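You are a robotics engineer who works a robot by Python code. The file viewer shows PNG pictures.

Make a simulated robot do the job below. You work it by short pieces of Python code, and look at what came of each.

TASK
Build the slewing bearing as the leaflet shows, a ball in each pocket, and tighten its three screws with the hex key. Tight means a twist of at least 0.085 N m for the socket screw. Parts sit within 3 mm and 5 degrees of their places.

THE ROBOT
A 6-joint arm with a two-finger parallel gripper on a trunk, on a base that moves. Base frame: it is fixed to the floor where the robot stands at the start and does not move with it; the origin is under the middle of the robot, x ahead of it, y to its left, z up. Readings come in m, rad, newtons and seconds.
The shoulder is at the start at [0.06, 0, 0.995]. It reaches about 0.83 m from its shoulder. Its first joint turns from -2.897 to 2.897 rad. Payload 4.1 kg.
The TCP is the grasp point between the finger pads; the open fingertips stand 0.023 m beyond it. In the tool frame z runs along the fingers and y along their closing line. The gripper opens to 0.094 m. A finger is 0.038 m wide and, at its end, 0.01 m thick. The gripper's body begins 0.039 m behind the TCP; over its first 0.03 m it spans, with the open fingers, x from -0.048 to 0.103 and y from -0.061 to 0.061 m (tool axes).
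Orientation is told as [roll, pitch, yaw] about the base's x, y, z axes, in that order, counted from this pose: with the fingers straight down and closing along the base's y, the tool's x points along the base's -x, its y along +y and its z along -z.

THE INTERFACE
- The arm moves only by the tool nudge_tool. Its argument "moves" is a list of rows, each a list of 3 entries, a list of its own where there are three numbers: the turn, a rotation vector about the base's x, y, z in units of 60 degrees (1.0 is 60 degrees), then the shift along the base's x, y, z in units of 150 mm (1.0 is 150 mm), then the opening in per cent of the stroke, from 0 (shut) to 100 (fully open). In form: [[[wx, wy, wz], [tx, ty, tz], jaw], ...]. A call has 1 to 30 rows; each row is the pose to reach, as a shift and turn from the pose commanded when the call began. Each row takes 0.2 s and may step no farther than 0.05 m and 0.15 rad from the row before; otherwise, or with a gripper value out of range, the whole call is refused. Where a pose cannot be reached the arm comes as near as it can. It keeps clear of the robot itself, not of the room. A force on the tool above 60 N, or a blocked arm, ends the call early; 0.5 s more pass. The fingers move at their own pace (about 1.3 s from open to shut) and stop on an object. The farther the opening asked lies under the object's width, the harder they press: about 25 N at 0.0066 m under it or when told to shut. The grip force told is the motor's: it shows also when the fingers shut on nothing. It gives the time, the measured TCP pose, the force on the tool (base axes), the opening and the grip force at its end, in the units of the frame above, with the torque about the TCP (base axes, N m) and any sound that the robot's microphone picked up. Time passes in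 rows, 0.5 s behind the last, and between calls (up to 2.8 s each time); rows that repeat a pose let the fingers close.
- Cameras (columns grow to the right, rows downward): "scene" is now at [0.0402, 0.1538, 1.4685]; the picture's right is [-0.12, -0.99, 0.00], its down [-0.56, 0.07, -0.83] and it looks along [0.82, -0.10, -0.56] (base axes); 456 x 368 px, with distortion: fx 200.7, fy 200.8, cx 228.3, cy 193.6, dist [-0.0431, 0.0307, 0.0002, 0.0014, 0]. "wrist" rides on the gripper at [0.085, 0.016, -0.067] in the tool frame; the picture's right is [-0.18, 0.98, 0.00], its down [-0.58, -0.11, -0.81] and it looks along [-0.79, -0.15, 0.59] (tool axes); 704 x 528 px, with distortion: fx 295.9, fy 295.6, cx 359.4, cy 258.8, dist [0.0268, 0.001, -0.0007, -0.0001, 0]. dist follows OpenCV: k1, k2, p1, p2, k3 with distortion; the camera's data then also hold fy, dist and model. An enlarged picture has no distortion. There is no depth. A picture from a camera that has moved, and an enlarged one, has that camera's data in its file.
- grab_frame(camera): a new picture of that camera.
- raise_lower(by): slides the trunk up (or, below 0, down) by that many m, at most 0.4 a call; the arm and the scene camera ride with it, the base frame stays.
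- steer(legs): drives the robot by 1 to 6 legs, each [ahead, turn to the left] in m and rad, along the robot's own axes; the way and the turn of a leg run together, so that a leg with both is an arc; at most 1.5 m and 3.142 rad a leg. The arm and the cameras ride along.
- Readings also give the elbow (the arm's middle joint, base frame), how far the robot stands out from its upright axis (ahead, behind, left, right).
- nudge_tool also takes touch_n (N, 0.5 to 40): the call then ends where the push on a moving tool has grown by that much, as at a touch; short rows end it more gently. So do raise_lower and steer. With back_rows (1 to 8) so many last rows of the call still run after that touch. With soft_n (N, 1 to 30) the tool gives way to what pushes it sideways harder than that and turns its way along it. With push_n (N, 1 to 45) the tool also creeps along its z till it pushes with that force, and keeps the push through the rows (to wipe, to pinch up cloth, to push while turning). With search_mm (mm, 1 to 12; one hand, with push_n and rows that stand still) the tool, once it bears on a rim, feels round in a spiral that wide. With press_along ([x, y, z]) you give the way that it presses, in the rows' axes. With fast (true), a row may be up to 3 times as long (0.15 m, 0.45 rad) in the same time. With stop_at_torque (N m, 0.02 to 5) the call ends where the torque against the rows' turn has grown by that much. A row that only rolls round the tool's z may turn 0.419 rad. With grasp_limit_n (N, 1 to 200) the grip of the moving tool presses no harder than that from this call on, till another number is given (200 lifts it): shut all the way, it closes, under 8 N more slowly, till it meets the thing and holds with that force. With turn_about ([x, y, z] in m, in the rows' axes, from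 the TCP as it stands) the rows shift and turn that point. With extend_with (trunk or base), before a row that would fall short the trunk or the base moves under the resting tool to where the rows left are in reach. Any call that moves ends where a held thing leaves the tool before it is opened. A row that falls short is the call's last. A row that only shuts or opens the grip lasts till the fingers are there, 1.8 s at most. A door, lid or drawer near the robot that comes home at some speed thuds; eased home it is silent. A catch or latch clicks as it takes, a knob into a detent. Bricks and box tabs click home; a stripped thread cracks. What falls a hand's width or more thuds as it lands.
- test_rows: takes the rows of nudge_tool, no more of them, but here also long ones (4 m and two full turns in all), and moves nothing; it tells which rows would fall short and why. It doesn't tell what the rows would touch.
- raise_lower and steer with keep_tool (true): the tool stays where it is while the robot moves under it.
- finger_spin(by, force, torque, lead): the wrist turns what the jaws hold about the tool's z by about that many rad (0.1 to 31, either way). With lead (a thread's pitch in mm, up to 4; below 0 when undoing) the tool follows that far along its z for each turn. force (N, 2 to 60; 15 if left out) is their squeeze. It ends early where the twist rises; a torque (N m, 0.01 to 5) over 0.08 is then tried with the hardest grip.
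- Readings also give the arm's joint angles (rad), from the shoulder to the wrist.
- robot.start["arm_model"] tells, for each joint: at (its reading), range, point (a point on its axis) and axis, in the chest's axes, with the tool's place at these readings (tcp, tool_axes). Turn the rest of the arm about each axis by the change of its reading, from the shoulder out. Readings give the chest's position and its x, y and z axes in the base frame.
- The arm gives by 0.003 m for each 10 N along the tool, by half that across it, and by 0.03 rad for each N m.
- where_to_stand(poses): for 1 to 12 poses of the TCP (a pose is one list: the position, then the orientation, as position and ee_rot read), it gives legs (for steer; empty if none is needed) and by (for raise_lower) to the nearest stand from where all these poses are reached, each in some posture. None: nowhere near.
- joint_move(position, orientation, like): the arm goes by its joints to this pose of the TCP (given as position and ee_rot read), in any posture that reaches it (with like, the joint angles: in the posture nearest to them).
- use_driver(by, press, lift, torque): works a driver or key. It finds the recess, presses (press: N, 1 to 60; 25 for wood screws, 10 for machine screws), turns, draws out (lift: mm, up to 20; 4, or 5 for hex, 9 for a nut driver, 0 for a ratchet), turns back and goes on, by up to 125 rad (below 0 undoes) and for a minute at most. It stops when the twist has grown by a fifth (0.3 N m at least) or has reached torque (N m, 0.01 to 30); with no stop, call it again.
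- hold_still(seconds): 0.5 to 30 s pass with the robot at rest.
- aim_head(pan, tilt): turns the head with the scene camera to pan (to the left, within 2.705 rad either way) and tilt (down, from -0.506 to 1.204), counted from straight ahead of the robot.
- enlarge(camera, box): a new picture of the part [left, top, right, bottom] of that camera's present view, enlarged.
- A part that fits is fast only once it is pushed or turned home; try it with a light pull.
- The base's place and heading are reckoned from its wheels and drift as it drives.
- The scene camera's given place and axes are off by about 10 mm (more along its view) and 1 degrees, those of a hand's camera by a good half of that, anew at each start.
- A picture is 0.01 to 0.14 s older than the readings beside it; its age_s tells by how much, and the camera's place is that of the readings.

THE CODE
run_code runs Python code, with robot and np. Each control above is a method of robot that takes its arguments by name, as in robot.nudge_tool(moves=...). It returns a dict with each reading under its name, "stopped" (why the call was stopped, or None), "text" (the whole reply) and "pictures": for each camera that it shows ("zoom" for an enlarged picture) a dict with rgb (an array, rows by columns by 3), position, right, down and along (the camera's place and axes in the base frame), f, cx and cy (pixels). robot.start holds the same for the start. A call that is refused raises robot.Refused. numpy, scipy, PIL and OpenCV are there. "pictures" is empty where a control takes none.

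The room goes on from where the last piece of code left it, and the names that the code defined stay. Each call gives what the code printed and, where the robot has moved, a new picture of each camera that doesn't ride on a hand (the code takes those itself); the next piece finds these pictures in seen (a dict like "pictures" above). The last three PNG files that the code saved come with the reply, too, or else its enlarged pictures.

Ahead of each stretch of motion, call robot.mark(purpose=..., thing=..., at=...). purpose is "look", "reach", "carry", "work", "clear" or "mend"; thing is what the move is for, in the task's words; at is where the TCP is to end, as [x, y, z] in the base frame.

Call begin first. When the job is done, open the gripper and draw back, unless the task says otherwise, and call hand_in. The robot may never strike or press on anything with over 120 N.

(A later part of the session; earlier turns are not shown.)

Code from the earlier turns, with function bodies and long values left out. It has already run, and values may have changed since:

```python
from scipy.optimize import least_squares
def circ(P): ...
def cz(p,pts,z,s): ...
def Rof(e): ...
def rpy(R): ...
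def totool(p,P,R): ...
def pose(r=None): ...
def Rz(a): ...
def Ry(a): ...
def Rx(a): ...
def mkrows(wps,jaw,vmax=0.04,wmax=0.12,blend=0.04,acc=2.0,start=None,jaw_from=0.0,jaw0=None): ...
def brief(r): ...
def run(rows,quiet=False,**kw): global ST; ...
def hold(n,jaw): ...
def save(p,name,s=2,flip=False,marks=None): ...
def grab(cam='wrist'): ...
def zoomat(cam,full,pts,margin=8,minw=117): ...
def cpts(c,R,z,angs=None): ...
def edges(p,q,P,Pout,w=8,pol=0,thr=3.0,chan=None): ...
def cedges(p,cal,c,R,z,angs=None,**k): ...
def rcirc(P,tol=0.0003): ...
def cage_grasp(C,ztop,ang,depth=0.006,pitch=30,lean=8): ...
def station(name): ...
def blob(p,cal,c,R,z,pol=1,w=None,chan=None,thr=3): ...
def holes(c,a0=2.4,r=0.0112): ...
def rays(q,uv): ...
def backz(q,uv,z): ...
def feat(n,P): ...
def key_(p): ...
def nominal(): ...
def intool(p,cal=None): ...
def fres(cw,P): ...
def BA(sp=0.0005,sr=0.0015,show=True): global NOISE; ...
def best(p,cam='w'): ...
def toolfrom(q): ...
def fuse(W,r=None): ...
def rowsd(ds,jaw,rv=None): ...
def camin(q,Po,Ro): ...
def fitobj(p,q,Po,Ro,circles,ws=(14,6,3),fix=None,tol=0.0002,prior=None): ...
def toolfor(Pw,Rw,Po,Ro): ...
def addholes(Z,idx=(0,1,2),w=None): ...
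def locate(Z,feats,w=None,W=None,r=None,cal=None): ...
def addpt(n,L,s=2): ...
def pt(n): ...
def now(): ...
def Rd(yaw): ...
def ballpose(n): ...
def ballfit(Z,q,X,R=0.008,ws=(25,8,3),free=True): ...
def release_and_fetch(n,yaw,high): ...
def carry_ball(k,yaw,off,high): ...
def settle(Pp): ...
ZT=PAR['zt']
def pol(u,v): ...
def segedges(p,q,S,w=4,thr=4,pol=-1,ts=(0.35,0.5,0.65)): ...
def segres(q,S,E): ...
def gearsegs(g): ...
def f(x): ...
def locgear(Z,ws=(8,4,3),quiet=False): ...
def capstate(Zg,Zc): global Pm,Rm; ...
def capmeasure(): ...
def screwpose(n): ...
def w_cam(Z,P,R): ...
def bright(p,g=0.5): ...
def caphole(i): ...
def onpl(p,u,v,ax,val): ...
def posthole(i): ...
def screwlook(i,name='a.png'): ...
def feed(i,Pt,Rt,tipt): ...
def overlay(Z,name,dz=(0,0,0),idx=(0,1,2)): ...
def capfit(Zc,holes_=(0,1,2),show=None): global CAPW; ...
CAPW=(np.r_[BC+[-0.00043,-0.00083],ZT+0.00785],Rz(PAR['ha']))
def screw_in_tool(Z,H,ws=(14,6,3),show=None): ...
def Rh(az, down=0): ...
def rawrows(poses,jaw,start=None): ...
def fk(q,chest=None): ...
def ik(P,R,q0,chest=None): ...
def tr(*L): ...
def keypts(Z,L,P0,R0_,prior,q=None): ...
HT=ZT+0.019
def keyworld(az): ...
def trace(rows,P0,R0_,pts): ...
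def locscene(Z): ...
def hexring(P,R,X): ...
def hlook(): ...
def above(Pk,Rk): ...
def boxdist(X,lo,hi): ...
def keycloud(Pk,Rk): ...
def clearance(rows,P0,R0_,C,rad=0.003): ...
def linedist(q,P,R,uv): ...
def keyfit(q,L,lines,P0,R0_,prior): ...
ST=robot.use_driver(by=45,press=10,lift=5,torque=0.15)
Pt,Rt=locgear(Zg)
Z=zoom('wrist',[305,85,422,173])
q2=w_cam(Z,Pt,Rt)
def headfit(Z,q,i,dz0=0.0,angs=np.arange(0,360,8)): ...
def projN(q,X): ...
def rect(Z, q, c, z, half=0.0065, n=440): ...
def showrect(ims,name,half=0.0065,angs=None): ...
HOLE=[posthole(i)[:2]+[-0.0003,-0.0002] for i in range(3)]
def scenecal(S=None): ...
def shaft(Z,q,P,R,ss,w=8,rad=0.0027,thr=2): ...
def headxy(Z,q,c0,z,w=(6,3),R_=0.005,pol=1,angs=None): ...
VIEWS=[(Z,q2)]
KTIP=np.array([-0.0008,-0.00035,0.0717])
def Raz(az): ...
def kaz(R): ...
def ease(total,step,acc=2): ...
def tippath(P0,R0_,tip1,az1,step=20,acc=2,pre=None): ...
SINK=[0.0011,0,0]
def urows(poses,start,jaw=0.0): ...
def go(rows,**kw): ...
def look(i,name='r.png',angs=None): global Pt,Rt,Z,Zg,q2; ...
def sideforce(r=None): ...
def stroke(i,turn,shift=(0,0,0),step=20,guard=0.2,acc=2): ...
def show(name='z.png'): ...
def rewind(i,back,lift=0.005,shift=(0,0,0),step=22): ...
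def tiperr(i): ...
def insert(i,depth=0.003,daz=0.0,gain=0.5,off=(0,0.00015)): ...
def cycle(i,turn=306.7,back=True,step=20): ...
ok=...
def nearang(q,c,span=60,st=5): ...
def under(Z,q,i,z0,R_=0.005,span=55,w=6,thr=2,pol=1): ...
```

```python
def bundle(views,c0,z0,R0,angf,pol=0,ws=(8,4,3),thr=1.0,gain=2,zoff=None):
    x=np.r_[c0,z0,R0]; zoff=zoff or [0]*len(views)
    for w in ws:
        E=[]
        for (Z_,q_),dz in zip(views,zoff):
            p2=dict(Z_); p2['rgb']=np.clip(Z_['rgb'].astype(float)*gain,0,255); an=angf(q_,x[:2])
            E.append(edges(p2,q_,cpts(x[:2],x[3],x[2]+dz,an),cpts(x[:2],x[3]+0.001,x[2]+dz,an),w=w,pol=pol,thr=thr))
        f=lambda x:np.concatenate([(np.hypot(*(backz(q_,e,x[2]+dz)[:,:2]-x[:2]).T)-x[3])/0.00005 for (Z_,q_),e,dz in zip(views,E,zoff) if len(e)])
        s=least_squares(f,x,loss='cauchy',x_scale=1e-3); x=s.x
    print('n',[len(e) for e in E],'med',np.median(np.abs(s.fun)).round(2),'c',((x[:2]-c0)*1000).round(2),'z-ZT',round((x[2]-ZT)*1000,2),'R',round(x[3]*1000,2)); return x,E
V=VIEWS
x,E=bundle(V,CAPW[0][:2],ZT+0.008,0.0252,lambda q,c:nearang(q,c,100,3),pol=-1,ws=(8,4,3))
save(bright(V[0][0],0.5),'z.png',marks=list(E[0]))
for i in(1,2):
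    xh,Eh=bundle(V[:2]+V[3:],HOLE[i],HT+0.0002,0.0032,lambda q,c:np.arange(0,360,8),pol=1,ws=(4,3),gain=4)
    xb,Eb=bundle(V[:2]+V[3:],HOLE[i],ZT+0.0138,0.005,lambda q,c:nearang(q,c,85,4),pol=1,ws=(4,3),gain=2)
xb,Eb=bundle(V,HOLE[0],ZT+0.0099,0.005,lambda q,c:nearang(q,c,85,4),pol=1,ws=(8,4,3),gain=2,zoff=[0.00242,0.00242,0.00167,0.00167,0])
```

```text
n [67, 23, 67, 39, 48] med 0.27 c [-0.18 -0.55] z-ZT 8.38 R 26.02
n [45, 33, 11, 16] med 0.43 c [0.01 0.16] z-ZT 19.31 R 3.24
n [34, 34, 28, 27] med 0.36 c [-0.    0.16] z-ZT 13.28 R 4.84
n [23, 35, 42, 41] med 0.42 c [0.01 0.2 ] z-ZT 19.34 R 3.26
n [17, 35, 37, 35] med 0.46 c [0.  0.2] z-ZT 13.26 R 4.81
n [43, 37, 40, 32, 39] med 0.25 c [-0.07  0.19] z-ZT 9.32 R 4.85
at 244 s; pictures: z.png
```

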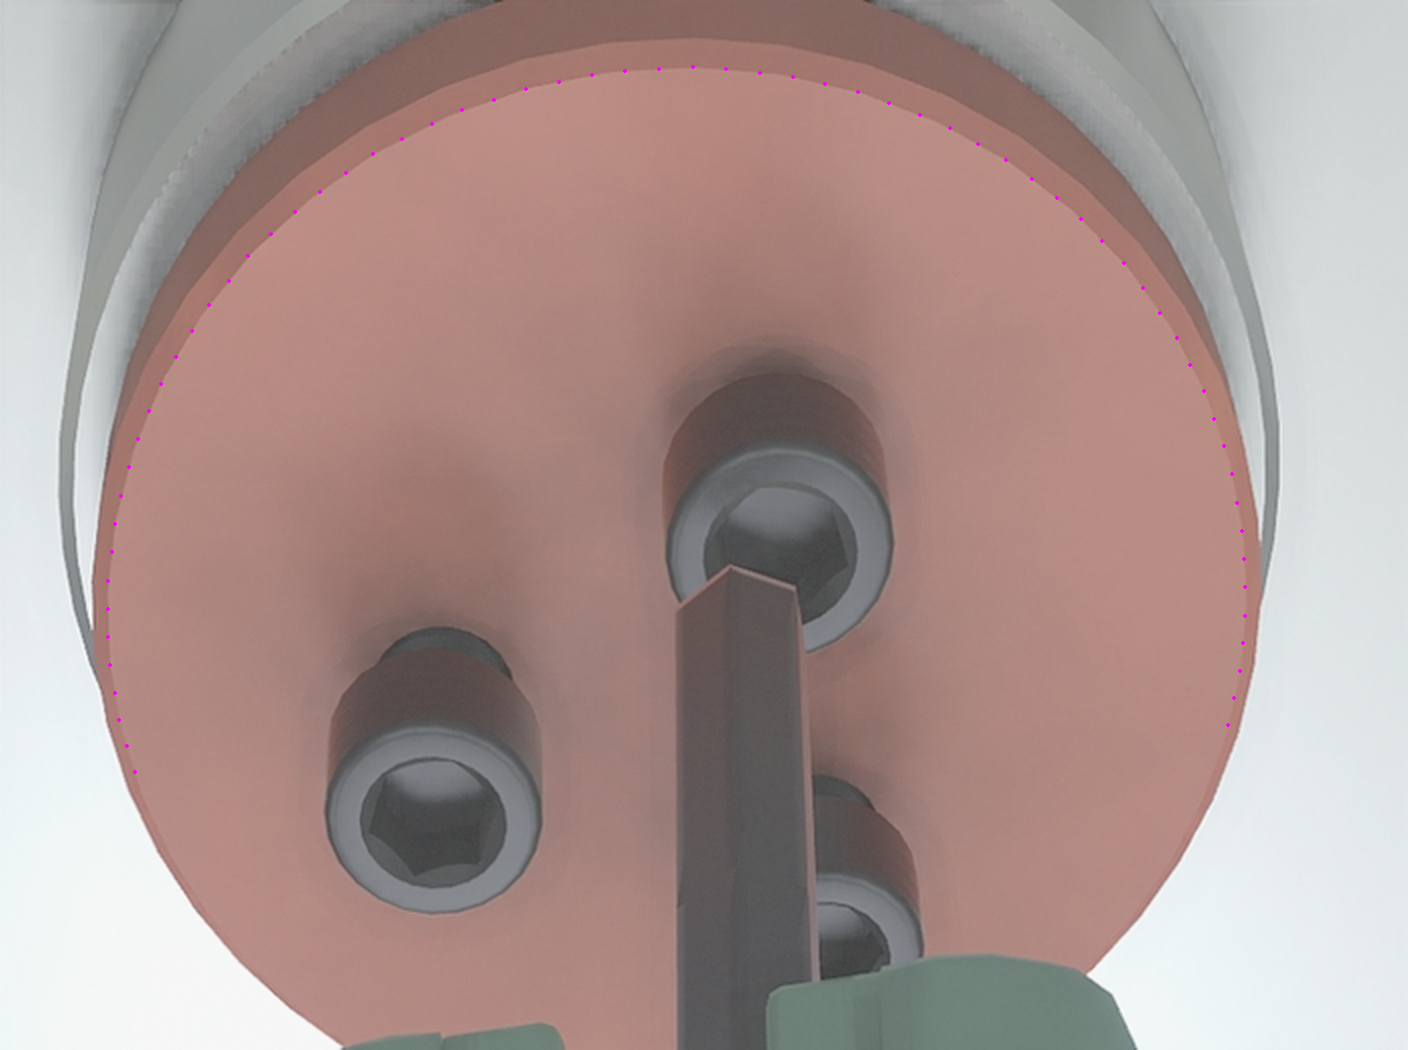

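```python
HT=ZT+0.0193; SINK[0]=0.00395; HOLE=[h+[0,0.00018] for h in HOLE]
def cycle(i,turn=306.7,back=306.7,step=20,guard=0.15):
    insert(i,depth=0.0033,off=(-0.0001,0.0001)); look(i); e=tiperr(i)
    if ST['stopped'] or e[2]>-0.0012: show(); print('NOT IN'); return False
    f=sideforce(); f=np.where(np.abs(f)>0.5,f,0)
    stroke(i,turn,shift=np.r_[f*0.00025,-0.0002],step=step,guard=guard)
    if ST['stopped']: look(i); show(); return False
    SINK[i]+=(turn-6.7)/360*0.001; look(i); VW[i].append((Z,q2,SINK[i]))
    if back:
        f=sideforce(); f=np.where(np.abs(f)>0.5,f,0)
        rewind(i,back,lift=0.0015-tiperr(i)[2],shift=np.r_[f*0.0002,0]); look(i); VW[i].append((Z,q2,SINK[i]))
    return True
VW=[[],[],[]]
def gap(i):
    Z_,q_,_=VW[i][-1]; z,e=under(Z_,q_,i,HT-0.006-SINK[i],R_=0.00484,span=60); print('gap mm',round((z-ZT-0.00838)*1000,2),'by count',round(4.9-SINK[i]*1000,2)); return z-ZT-0.00838
VW[0].append((Z,q2,SINK[0])); gap(0)
ok=cycle(0,246.7,246.7,step=18)
gap(0); show()
```

```text
gap mm 0.99 by count 0.95
{'stopped': None, 'time_s': 245.0, 'position': [0.7985, -0.1947, 1.0041], 'ee_rot': [-0.006, -0.002, 2.39], 'wrist_force': [-0.1, 0.9, -1.0], 'ft_torque': [0.0, 0.0, -0.01], 'opening': 0.0047, 'gripper_force': 24.5, 'joint angles': [0.309, 0.033, 0.0, 2.021, 0.007, 1.084, -2.67]}
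  | ["joints allow a turn about the tool's z of: [5.585, -0.349]"]
side force [-0.  0.]
gear edges 213 inliers 213 [ 0.0002 -0.0001 -0.0006  0.0002  0.0001  0.0001]
tip-head mm [-0.14  0.43 -3.7 ] az 317.1 lean [0.23 0.36]
shaft side offset [-0.18 -0.04]
{'stopped': None, 'time_s': 248.5, 'position': [0.7979, -0.1947, 1.0031], 'ee_rot': [-0.006, -0.001, -1.911], 'wrist_force': [-1.1, -1.2, 0.2], 'ft_torque': [0.01, -0.01, 0.02], 'opening': 0.0047, 'gripper_force': 25.3, 'joint angles': [0.302, 0.04, 0.0, 2.018, 0.0, 1.091, 1.642]}
  | ["joints allow a turn about the tool's z of: [1.222, -4.538]"]
side force [0.1 0.1]
gear edges 325 inliers 325 [ 0.0003  0.0012 -0.0004  0.0002  0.0009  0.0019]
tip-head mm [-0.49 -0.21 -3.82] az 70.5 lean [-0.29  0.18]
shaft side offset [-0.08 -0.08]
{'stopped': None, 'time_s': 252.1, 'position': [0.7991, -0.1972, 1.0079], 'ee_rot': [-0.007, 0.001, 2.395], 'wrist_force': [0.2, -0.1, 0.4], 'ft_torque': [-0.01, 0.0, -0.01], 'opening': 0.0047, 'gripper_force': 25.2, 'joint angles': [0.309, 0.026, 0.0, 2.016, 0.007, 1.094, -2.674]}
  | ["joints allow a turn about the tool's z of: [5.585, -0.349]"]
gear edges 219 inliers 219 [-0.0007 -0.0012  0.0003  0.0005 -0.0009 -0.001 ]
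tip-head mm [-0.21  0.37  0.92] az 317.2 lean [0.33 0.32]
shaft side offset [ 0.09 -0.03 -0.02]
gap mm 0.31 by count 0.28
at 252 s; pictures: scene, z.png
```

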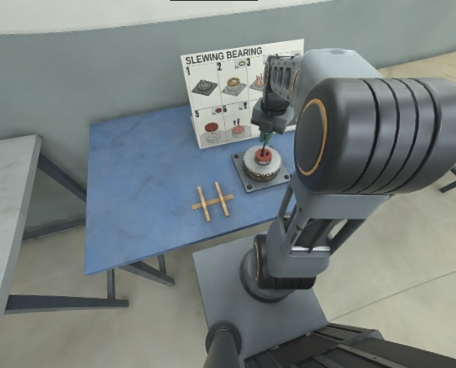

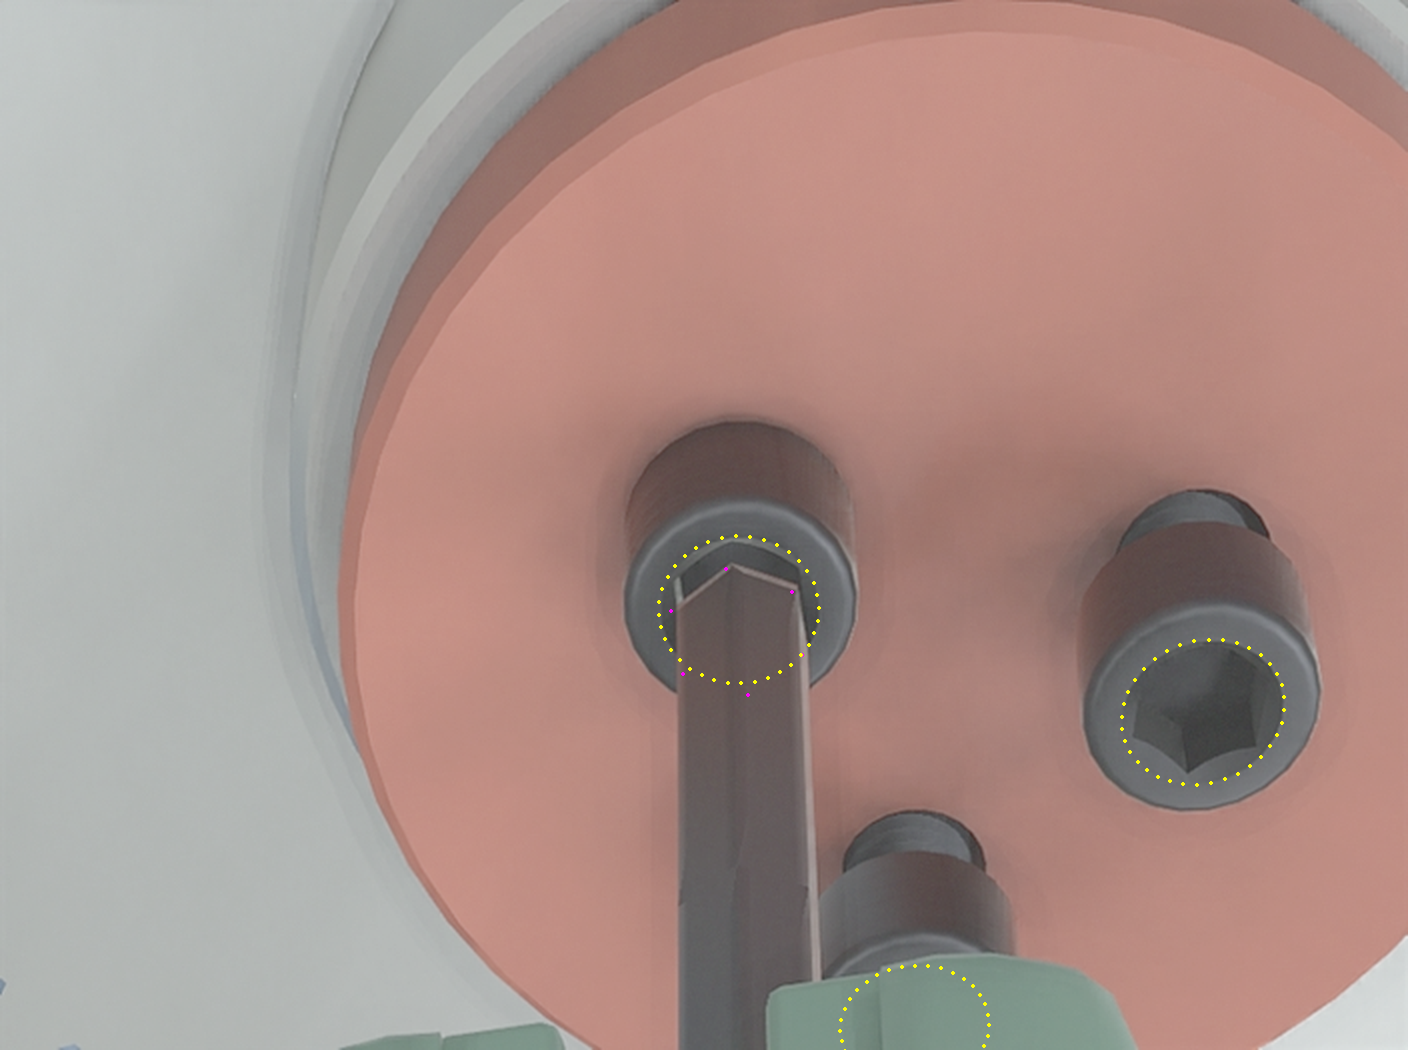

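```python
def turnrows(i,steps,shift=(0,0,0),guard=0.1):
    az0=kaz(Rt); R0_=Raz(az0); poses=[]
    for k,t in enumerate(np.cumsum(steps)):
        R=Raz(az0-t); d=np.array(shift)*min(1,(k+1)/2)+[0,0,-0.001*t/360]; poses.append((d-R@KTIP,R))
    rows=urows(poses,(-R0_@KTIP,R0_)); j0=ST['joint angles'][6]
    robot.mark(purpose='work',thing='screw',at=[float(x) for x in Pt+np.array(rows[-1][1])*0.15])
    run(rows,**({'stop_at_torque':guard} if guard else {})); t=np.degrees(ST['joint angles'][6]-j0); print('turned',round(t,1),'of',sum(steps),'side force',sideforce().round(1)); return t
insert(0,depth=0.0034,off=(-0.0001,0.0001)); look(0)
if tiperr(0)[2]<-0.0012 and not ST['stopped']:
    t=turnrows(0,[6,8,8,8,6,5,4]+[3]*23,shift=(0,0,-0.0002),guard=0.09)
    look(0); print(ST['text'])
show()
```

```text
{'stopped': None, 'time_s': 253.3, 'position': [0.7987, -0.1958, 1.0052], 'ee_rot': [-0.007, 0.0, 2.391], 'wrist_force': [0.4, 0.5, -0.2], 'ft_torque': [0.02, 0.05, -0.01], 'opening': 0.0047, 'gripper_force': 25.2, 'joint angles': [0.309, 0.035, 0.0, 2.021, 0.007, 1.086, -2.67]}
  | ["joints allow a turn about the tool's z of: [5.585, -0.349]"]
side force [-0.7  0.3]
gear edges 213 inliers 213 [-0.0011  0.0007  0.0007 -0.0007  0.0003 -0.0001]
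tip-head mm [-0.05  0.44 -2.89] az 317.0 lean [0.24 0.36]
shaft side offset [-0.27  0.1  -0.05]
{'stopped': None, 'time_s': 259.6, 'position': [0.7997, -0.1947, 1.0034], 'ee_rot': [-0.004, 0.002, 0.404], 'wrist_force': [-0.2, -1.0, 0.3], 'ft_torque': [0.01, 0.01, 0.04], 'opening': 0.0047, 'gripper_force': 25.8, 'joint angles': [0.302, 0.033, 0.0, 2.025, -0.005, 1.084, -0.672]}
  | ["joints allow a turn about the tool's z of: [3.665, -2.269]"]
turned 114.5 of 114 side force [-0.1  0.1]
gear edges 243 inliers 240 [-0.0017 -0.      0.0001 -0.0007 -0.0006 -0.0003]
tip-head mm [ 0.35 -0.11 -3.56] az 203.2 lean [ 0.05 -0.23]
shaft side offset [-0.22 -0.06]
time_s: 259.6
position: [0.7997, -0.1947, 1.0034]
ee_rot: [-0.004, 0.002, 0.404]
wrist_force: [-0.2, -1.0, 0.3]
ft_torque: [0.01, 0.01, 0.04]
opening: 0.0047
gripper_force: 25.8
joint angles: [0.302, 0.033, 0.0, 2.025, -0.005, 1.084, -0.672]
elbow: [0.494, -0.1071, 1.3051]
joints allow a turn about the tool's z of: [3.665, -2.269]
trunk travel left (down, up): [-0.425, 0.165]
robot x, y, heading: [0.3913, -0.1032, 0.033]
stands out: [0.455, 0.259, 0.274, 0.268]
chest position: [0.3899, -0.0999, 0.9953]
chest axes: [[0.9995, 0.0331, 0.0], [-0.0331, 0.9995, 0.0], [0.0, 0.0, 1.0]]
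head pan, tilt: [-0.302, 1.051]
at 260 s; pictures: scene, z.png
```

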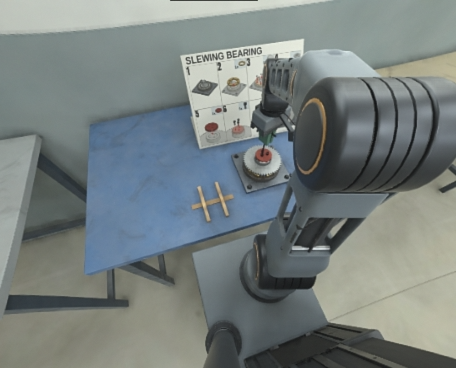

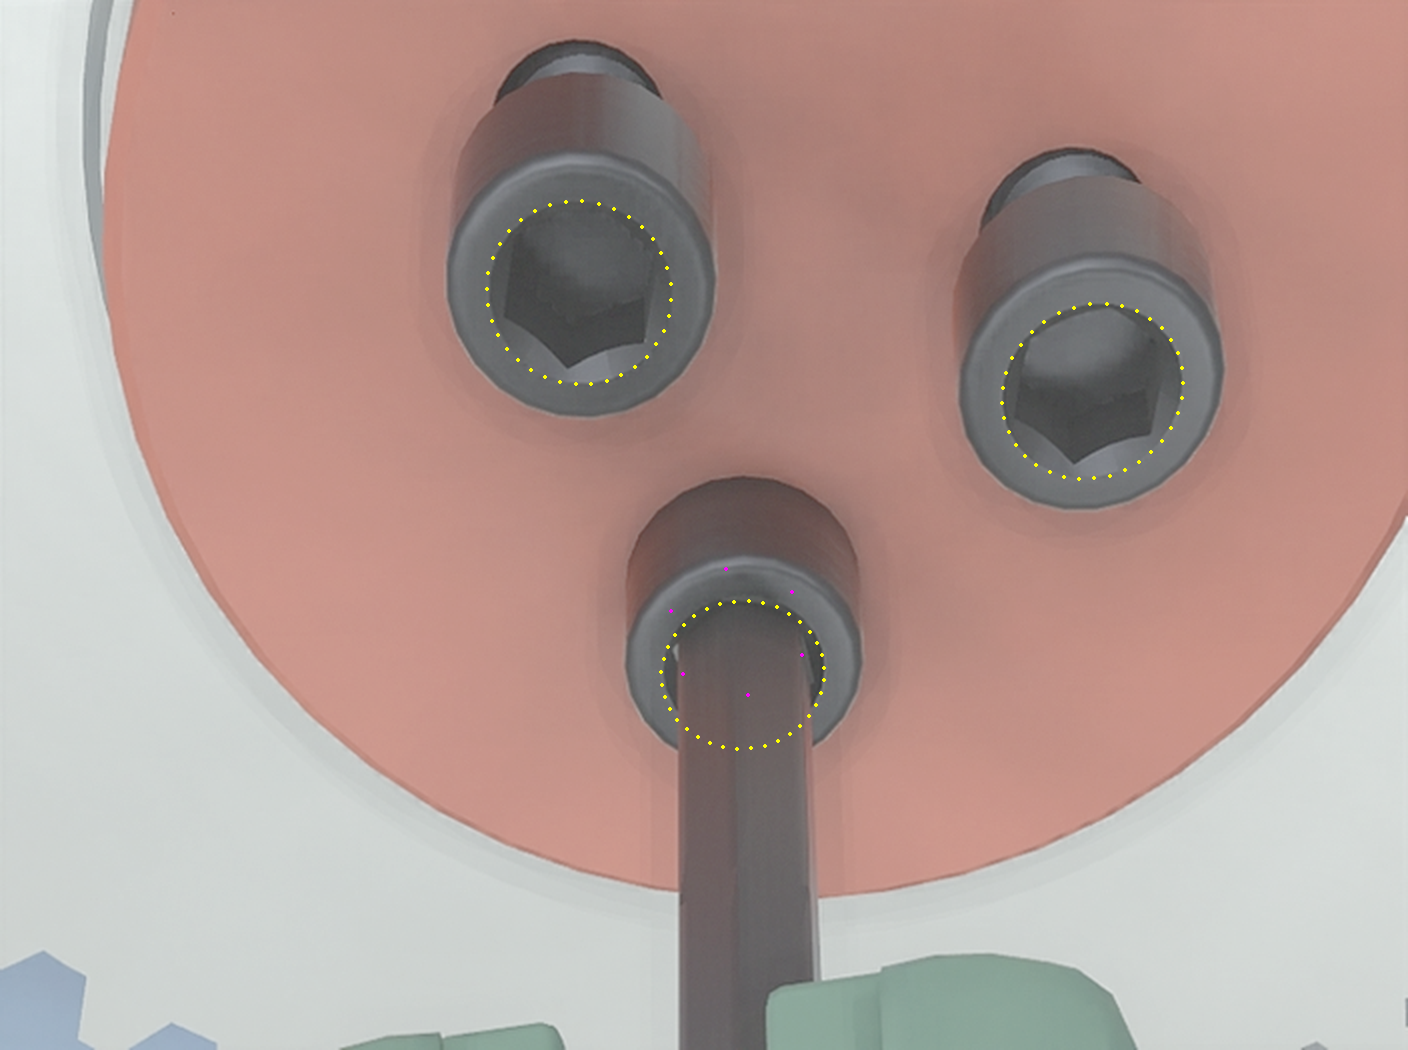

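```python
SINK[0]+=107.5/360*0.001
r=robot.grab_frame(camera='wrist'); print([k for k in r], r['text'][:300])
print([robot.grab_frame(camera='wrist').get('ft_torque') for _ in range(4)])
```

```text
['stopped', 'text', 'taken', 'pictures'] taken
[None, None, None, None]
at 260 s; pictures: none, as the robot has not moved
```

```python
t=turnrows(0,[3]*30,guard=0.1)
SINK[0]+=t/360*0.001
look(0); print(ST['text'][-400:]); show()
```

```text
{'stopped': 'stopped in row 12: the torque grew by the amount asked; the commanded pose is now the measured one', 'time_s': 263.1, 'position': [0.7999, -0.1943, 1.0033], 'ee_rot': [-0.006, 0.003, -0.193], 'wrist_force': [-0.6, -0.6, 0.7], 'ft_torque': [-0.02, 0.05, 0.03], 'opening': 0.0047, 'gripper_force': 25.4, 'joint angles': [0.3, 0.033, 0.0, 2.023, -0.005, 1.086, -0.07]}
  | ["joints allow a turn about the tool's z of: [2.967, -2.793]", 'stopped in row 12: the torque grew by the amount asked; the commanded pose is now the measured one']
turned 34.5 of 90 side force [-0.7 -0.3]
gear edges 250 inliers 248 [ 0.0002 -0.0005  0.0028 -0.0002 -0.0011 -0.0002]
tip-head mm [ 0.22 -0.28 -3.25] az 168.9 lean [-0.08 -0.23]
shaft side offset [-0.16 -0.05]
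: [2.967, -2.793]
trunk travel left (down, up): [-0.425, 0.165]
robot x, y, heading: [0.3913, -0.1032, 0.033]
stands out: [0.456, 0.259, 0.274, 0.268]
chest position: [0.3898, -0.0999, 0.9953]
chest axes: [[0.9994, 0.0332, 0.0], [-0.0332, 0.9994, 0.0], [0.0, 0.0, 1.0]]
head pan, tilt: [-0.302, 1.051]
stopped in row 12: the torque grew by the amount asked; the commanded pose is now the measured one
at 263 s; pictures: scene, z.png
```

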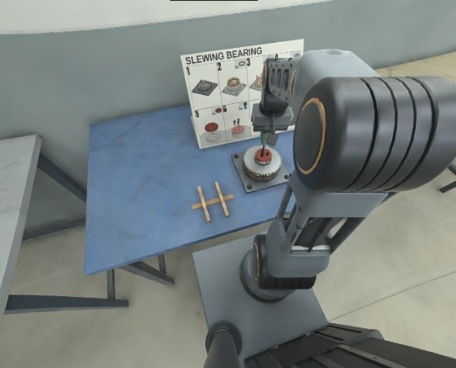

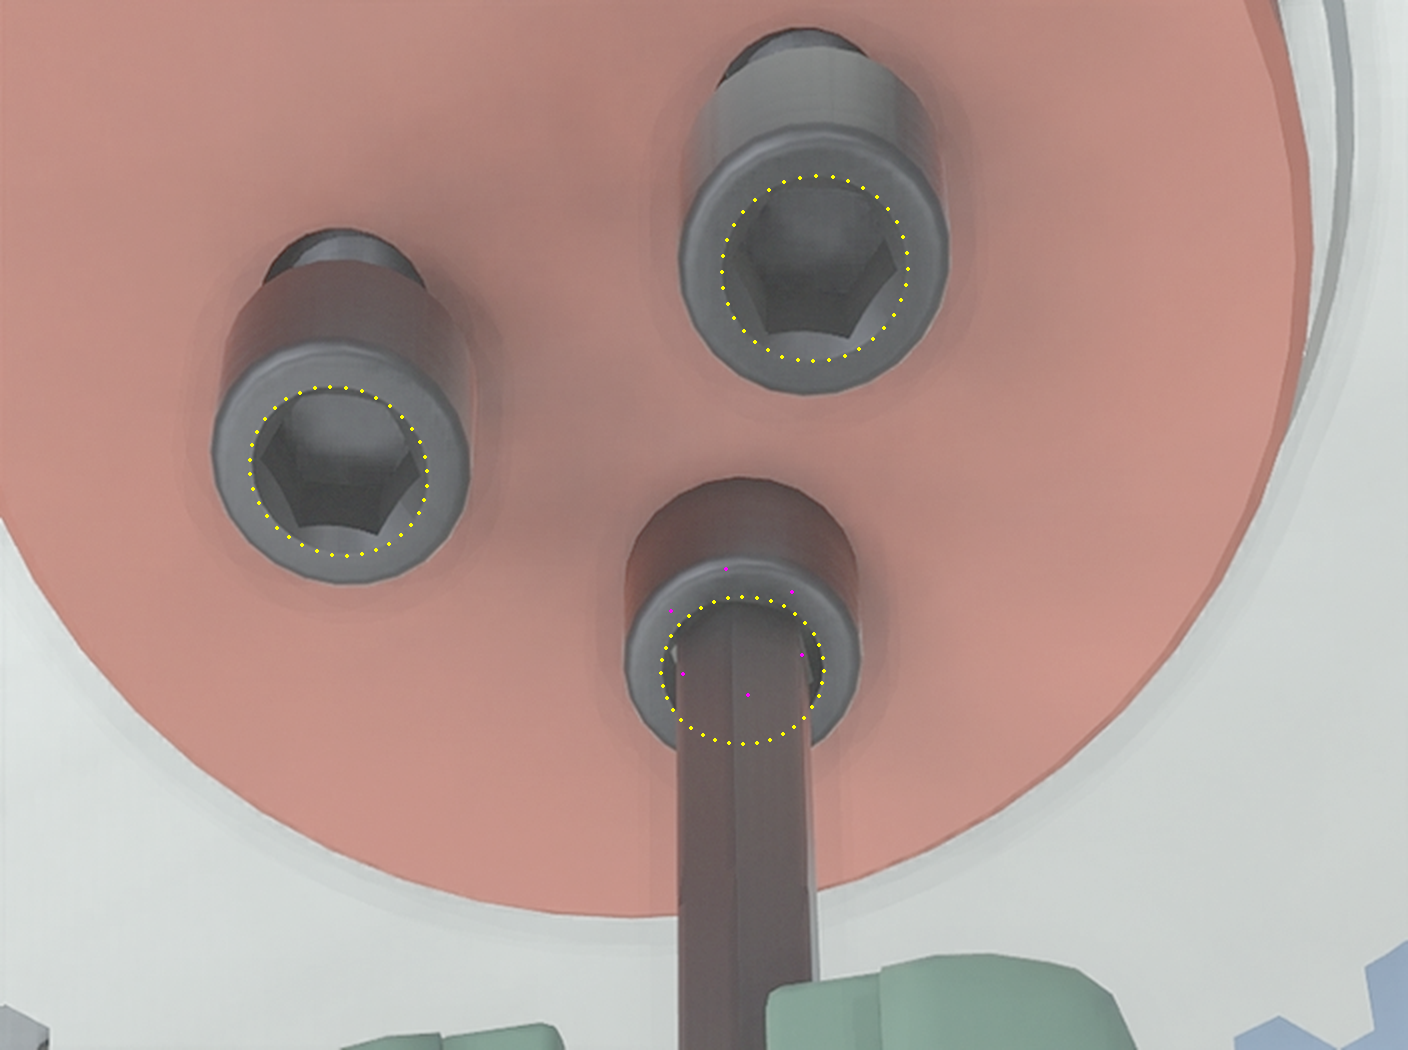

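```python
t=turnrows(0,[0.7,0.7,0.6],guard=0.18)
look(0)
```

```text
{'stopped': None, 'time_s': 263.9, 'position': [0.7999, -0.1943, 1.0033], 'ee_rot': [-0.006, 0.002, -0.22], 'wrist_force': [-0.6, -1.3, 0.5], 'ft_torque': [0.0, 0.01, 0.12], 'opening': 0.0047, 'gripper_force': 25.2, 'joint angles': [0.3, 0.033, 0.0, 2.023, -0.005, 1.086, -0.042]}
  | ["joints allow a turn about the tool's z of: [2.967, -2.967]"]
turned 1.6 of 2.0 side force [-0.1  0. ]
gear edges 251 inliers 249 [-0.0018  0.0018 -0.0005  0.0003  0.      0.0005]
tip-head mm [ 0.23 -0.27 -3.25] az 167.4 lean [-0.11 -0.22]
shaft side offset [-0.15  0.02]
at 264 s; pictures: scene, 467_zoom.png, 468_zoom.png
```

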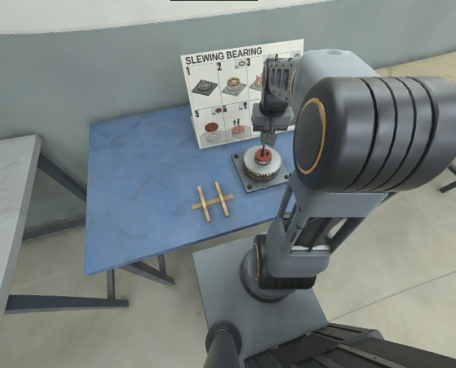

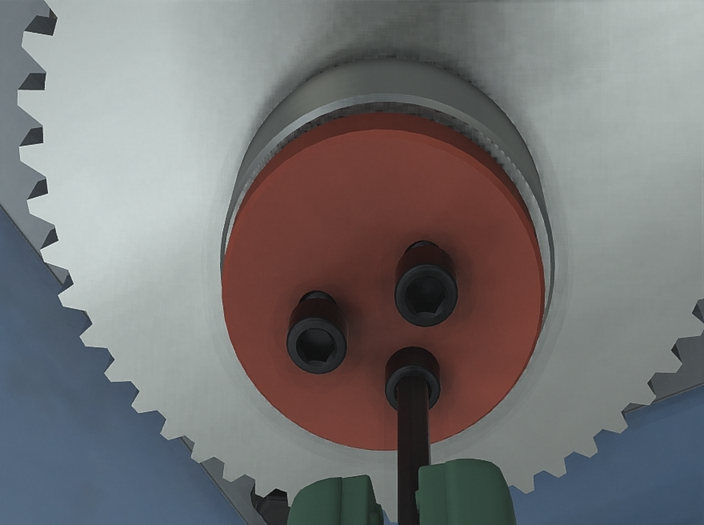

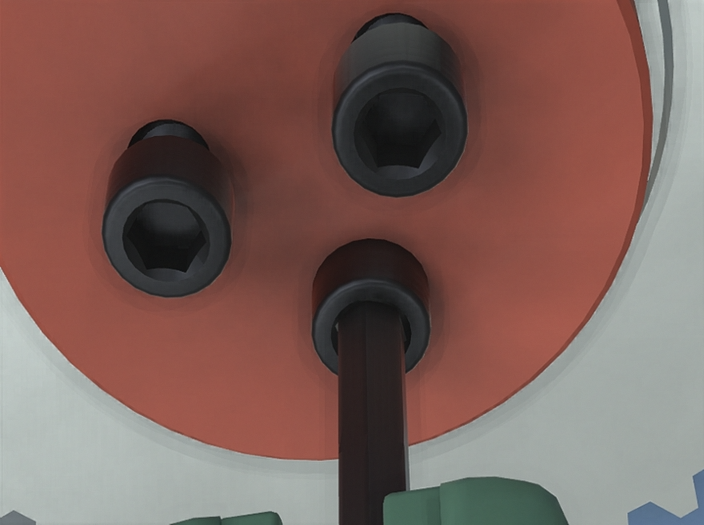

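```python
t=turnrows(0,[1.2]*5,guard=0.08)
look(0)
```

```text
{'stopped': None, 'time_s': 265.1, 'position': [0.8, -0.1943, 1.0033], 'ee_rot': [-0.005, 0.002, -0.328], 'wrist_force': [1.1, -0.6, 0.1], 'ft_torque': [0.06, 0.0, 0.14], 'opening': 0.0047, 'gripper_force': 24.8, 'joint angles': [0.3, 0.035, 0.0, 2.023, -0.003, 1.086, 0.061]}
  | ["joints allow a turn about the tool's z of: [2.793, -2.967]"]
turned 5.9 of 6.0 side force [-0.   0.8]
gear edges 259 inliers 256 [ 0.0003  0.0039 -0.001  -0.0009  0.     -0.0003]
tip-head mm [ 0.18 -0.27 -3.26] az 161.5 lean [-0.07 -0.15]
shaft side offset [-0.1   0.06]
at 265 s; pictures: scene, 471_zoom.png, 472_zoom.png
```

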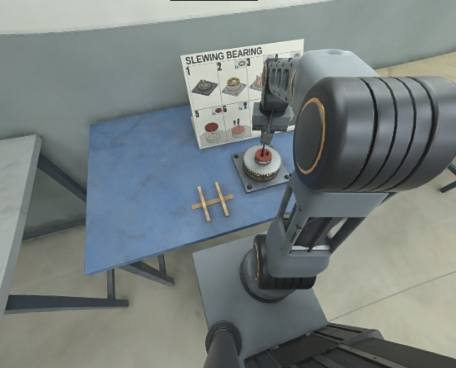

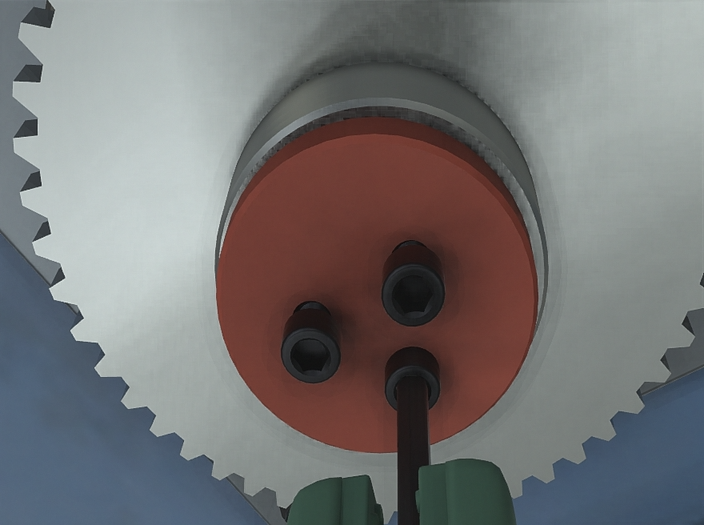

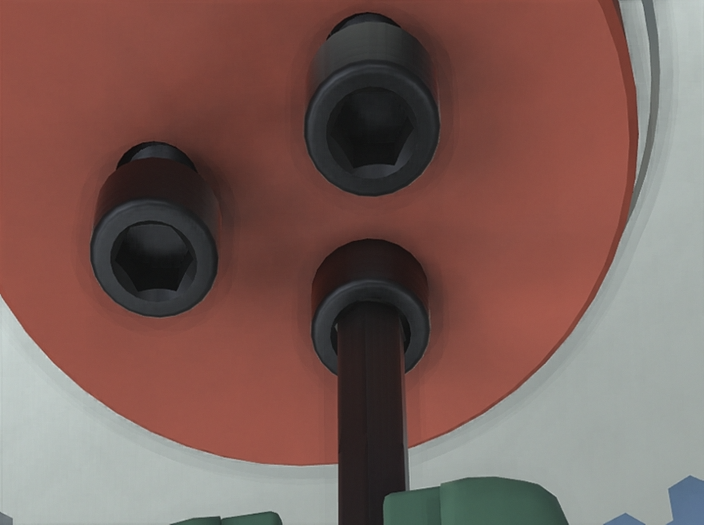

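```python
SINK[0]=0.005
def nextscrew(i,az1):
    az0=kaz(Rt); R0_=Raz(az0); tip=Pt+Rt@KTIP; up=HT+0.003-tip[2]; d=np.r_[HOLE[i]+[-0.0001,0.0001]-tip[:2],0]
    L=[(np.zeros(3),az0+5),(np.array([0,0,0.003]),az0+6),(np.array([0,0,0.0065]),az0+6)]
    for s in ease(az1-az0-6,22,2):
        z=up-0.0013*max(0,(s-0.7)/0.3); sl=np.clip((s-0.08)/0.8,0,1)
        L.append((np.array([0,0,z])+d*sl,az0+6+(az1-az0-6)*s))
    rows=urows([(p-Raz(a_)@KTIP,Raz(a_)) for p,a_ in L],(-R0_@KTIP,R0_))
    robot.mark(purpose='reach',thing='screw',at=[float(x) for x in Pt+np.array(rows[-1][1])*0.15])
    run(rows)
nextscrew(1,306.6); look(1); show()
showrect([rect(Z,q2,HOLE[i],HT-SINK[i]) for i in range(3)],'r.png',angs=[49,kaz(Rt),2.6])
```

```text
Traceback (most recent call last):
  File "code115", line 12, in <module>
    nextscrew(1,306.6); look(1); show()
    ~~~~~~~~~^^^^^^^^^
  File "code115", line 11, in nextscrew
    run(rows)
    ~~~^^^^^^
  File "code16", line 37, in run
    ST=robot.nudge_tool(moves=rows,**kw)
Refused: row 6 steps farther than a row can; nothing moved
at 265 s; pictures: scene
```

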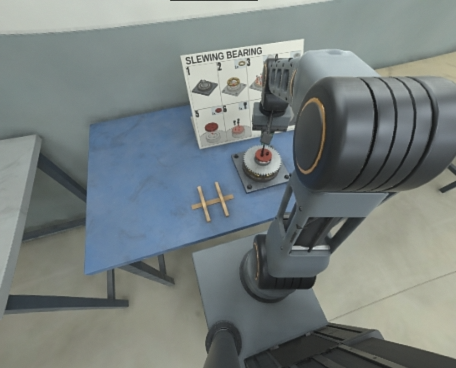

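```python
def nextscrew(i,az1):
    az0=kaz(Rt); R0_=Raz(az0); tip=Pt+Rt@KTIP; up=HT+0.003-tip[2]; d=np.r_[HOLE[i]+[-0.0001,0.0001]-tip[:2],0]
    for step in (14,12,10,8.4):
        L=[(np.zeros(3),az0+5),(np.array([0,0,0.003]),az0+6),(np.array([0,0,0.0065]),az0+6)]
        for s in ease(az1-az0-6,step,2):
            z=up-0.0013*max(0,(s-0.7)/0.3); sl=np.clip((s-0.03)/0.97,0,1)
            L.append((np.array([0,0,z])+d*sl,az0+6+(az1-az0-6)*s))
        rows=urows([(p-Raz(a_)@KTIP,Raz(a_)) for p,a_ in L],(-R0_@KTIP,R0_))
        robot.mark(purpose='reach',thing='screw',at=[float(x) for x in Pt+np.array(rows[-1][1])*0.15])
        try: run(rows); print('step',step); return
        except robot.Refused as e: print(step,e)
nextscrew(1,306.6); look(1); show()
showrect([rect(Z,q2,HOLE[i],HT-SINK[i]) for i in range(3)],'r.png',angs=[49,kaz(Rt),2.6])
```

```text
{'stopped': None, 'time_s': 268.5, 'position': [0.7838, -0.1864, 1.0153], 'ee_rot': [-0.002, -0.001, 2.204], 'wrist_force': [-0.3, 1.0, -1.2], 'ft_torque': [0.02, -0.02, -0.02], 'opening': 0.0047, 'gripper_force': 25.6, 'joint angles': [0.293, -0.033, 0.0, 2.066, 0.002, 1.108, -2.464]}
  | ["joints allow a turn about the tool's z of: [5.411, -0.524]"]
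step 14
gear edges 268 inliers 262 [-0.0002 -0.0002  0.0011 -0.      0.0009 -0.0001]
tip-head mm [0.36 0.49 1.74] az 306.2 lean [0.13 0.04]
shaft side offset [0.02 0.02 0.03]
at 268 s; pictures: scene, z.png, r.png
```

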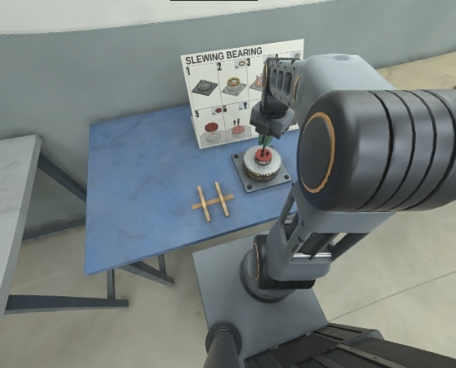

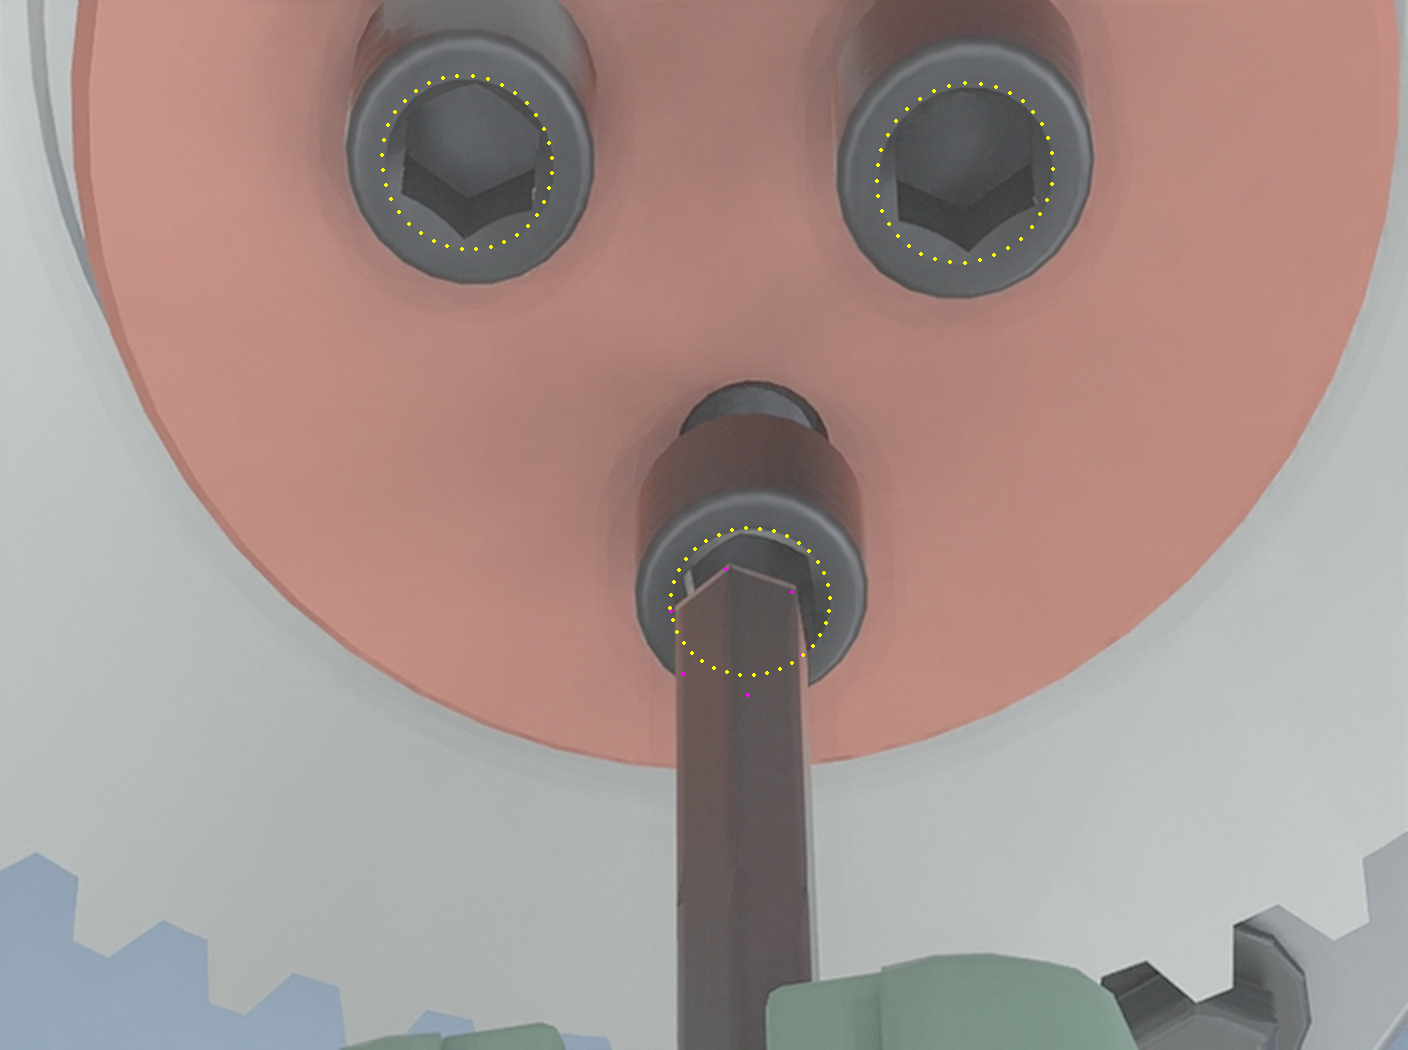

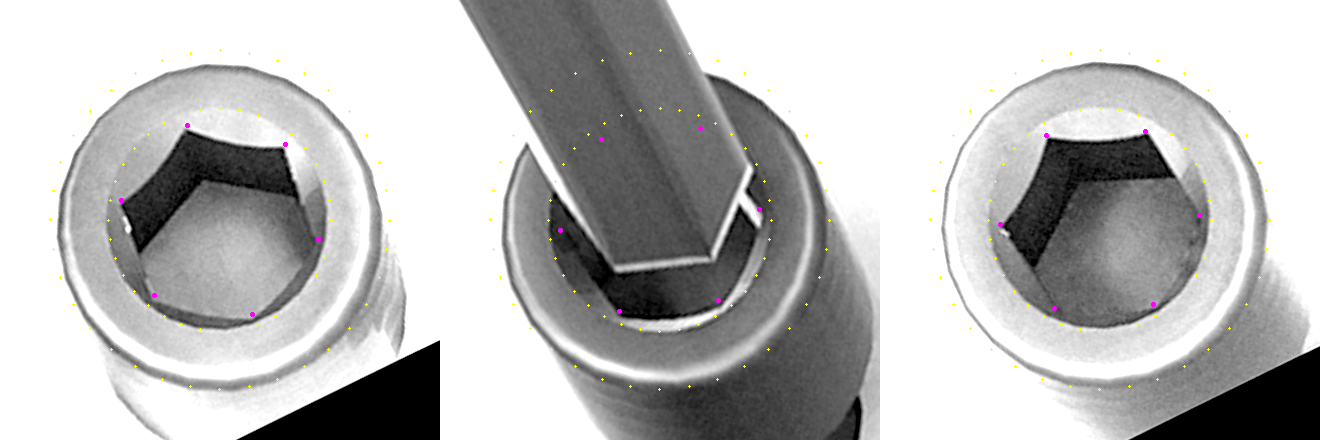

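```python
VW[1].append((Z,q2,0)); gap(1)
_ins=insert
def insert(i,depth=0.003,daz=0.0,gain=0.6,off=(0,0.00015)): return _ins(i,depth,daz,gain,off)
ok=cycle(1,kaz(Rt)-10.5,306.7)
gap(1); show()
showrect([rect(Z,q2,HOLE[i],HT-SINK[i]) for i in range(3)],'r.png',angs=[49,kaz(Rt),2.6])
```

```text
gap mm 4.91 by count 4.9
{'stopped': None, 'time_s': 269.6, 'position': [0.7827, -0.1861, 1.0082], 'ee_rot': [0.0, 0.0, 2.202], 'wrist_force': [-0.4, 0.2, 0.1], 'ft_torque': [0.0, -0.02, 0.01], 'opening': 0.0047, 'gripper_force': 25.3, 'joint angles': [0.293, -0.026, 0.0, 2.075, 0.0, 1.093, -2.461]}
  | ["joints allow a turn about the tool's z of: [5.411, -0.524]"]
side force [0.3 0. ]
gear edges 258 inliers 254 [ 0.0009 -0.0004  0.0011 -0.0002  0.0004 -0.0006]
tip-head mm [ 0.16  0.38 -3.32] az 306.1 lean [0.03 0.03]
shaft side offset [ 0.09 -0.01]
{'stopped': None, 'time_s': 273.4, 'position': [0.7824, -0.1855, 1.0073], 'ee_rot': [-0.003, 0.0, -2.958], 'wrist_force': [1.1, 0.0, 0.5], 'ft_torque': [0.01, -0.02, 0.03], 'opening': 0.0047, 'gripper_force': 25.1, 'joint angles': [0.291, -0.024, 0.0, 2.075, 0.002, 1.093, 2.7]}
  | ["joints allow a turn about the tool's z of: [0.175, -5.585]"]
side force [0.3 0.1]
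gear edges 225 inliers 224 [ 0.0005  0.0003 -0.0012 -0.0004 -0.0003 -0.0003]
tip-head mm [-0.39  0.25 -3.43] az 10.6 lean [-0.11  0.12]
shaft side offset [-0.26 -0.08]
{'stopped': None, 'time_s': 277.4, 'position': [0.7825, -0.1869, 1.0115], 'ee_rot': [-0.007, 0.002, 2.396], 'wrist_force': [0.1, 0.2, -0.5], 'ft_torque': [0.0, 0.0, -0.01], 'opening': 0.0047, 'gripper_force': 24.7, 'joint angles': [0.297, -0.035, 0.0, 2.072, 0.005, 1.1, -2.662]}
  | ["joints allow a turn about the tool's z of: [5.585, -0.349]"]
gear edges 260 inliers 257 [ 0.0007 -0.0013  0.0003  0.0001 -0.0005  0.0002]
tip-head mm [0.05 0.15 1.42] az 317.3 lean [0.38 0.18]
shaft side offset [ 0.07 -0.01 -0.02]
gap mm 4.03 by count 4.1
at 277 s; pictures: scene, z.png, r.png
```

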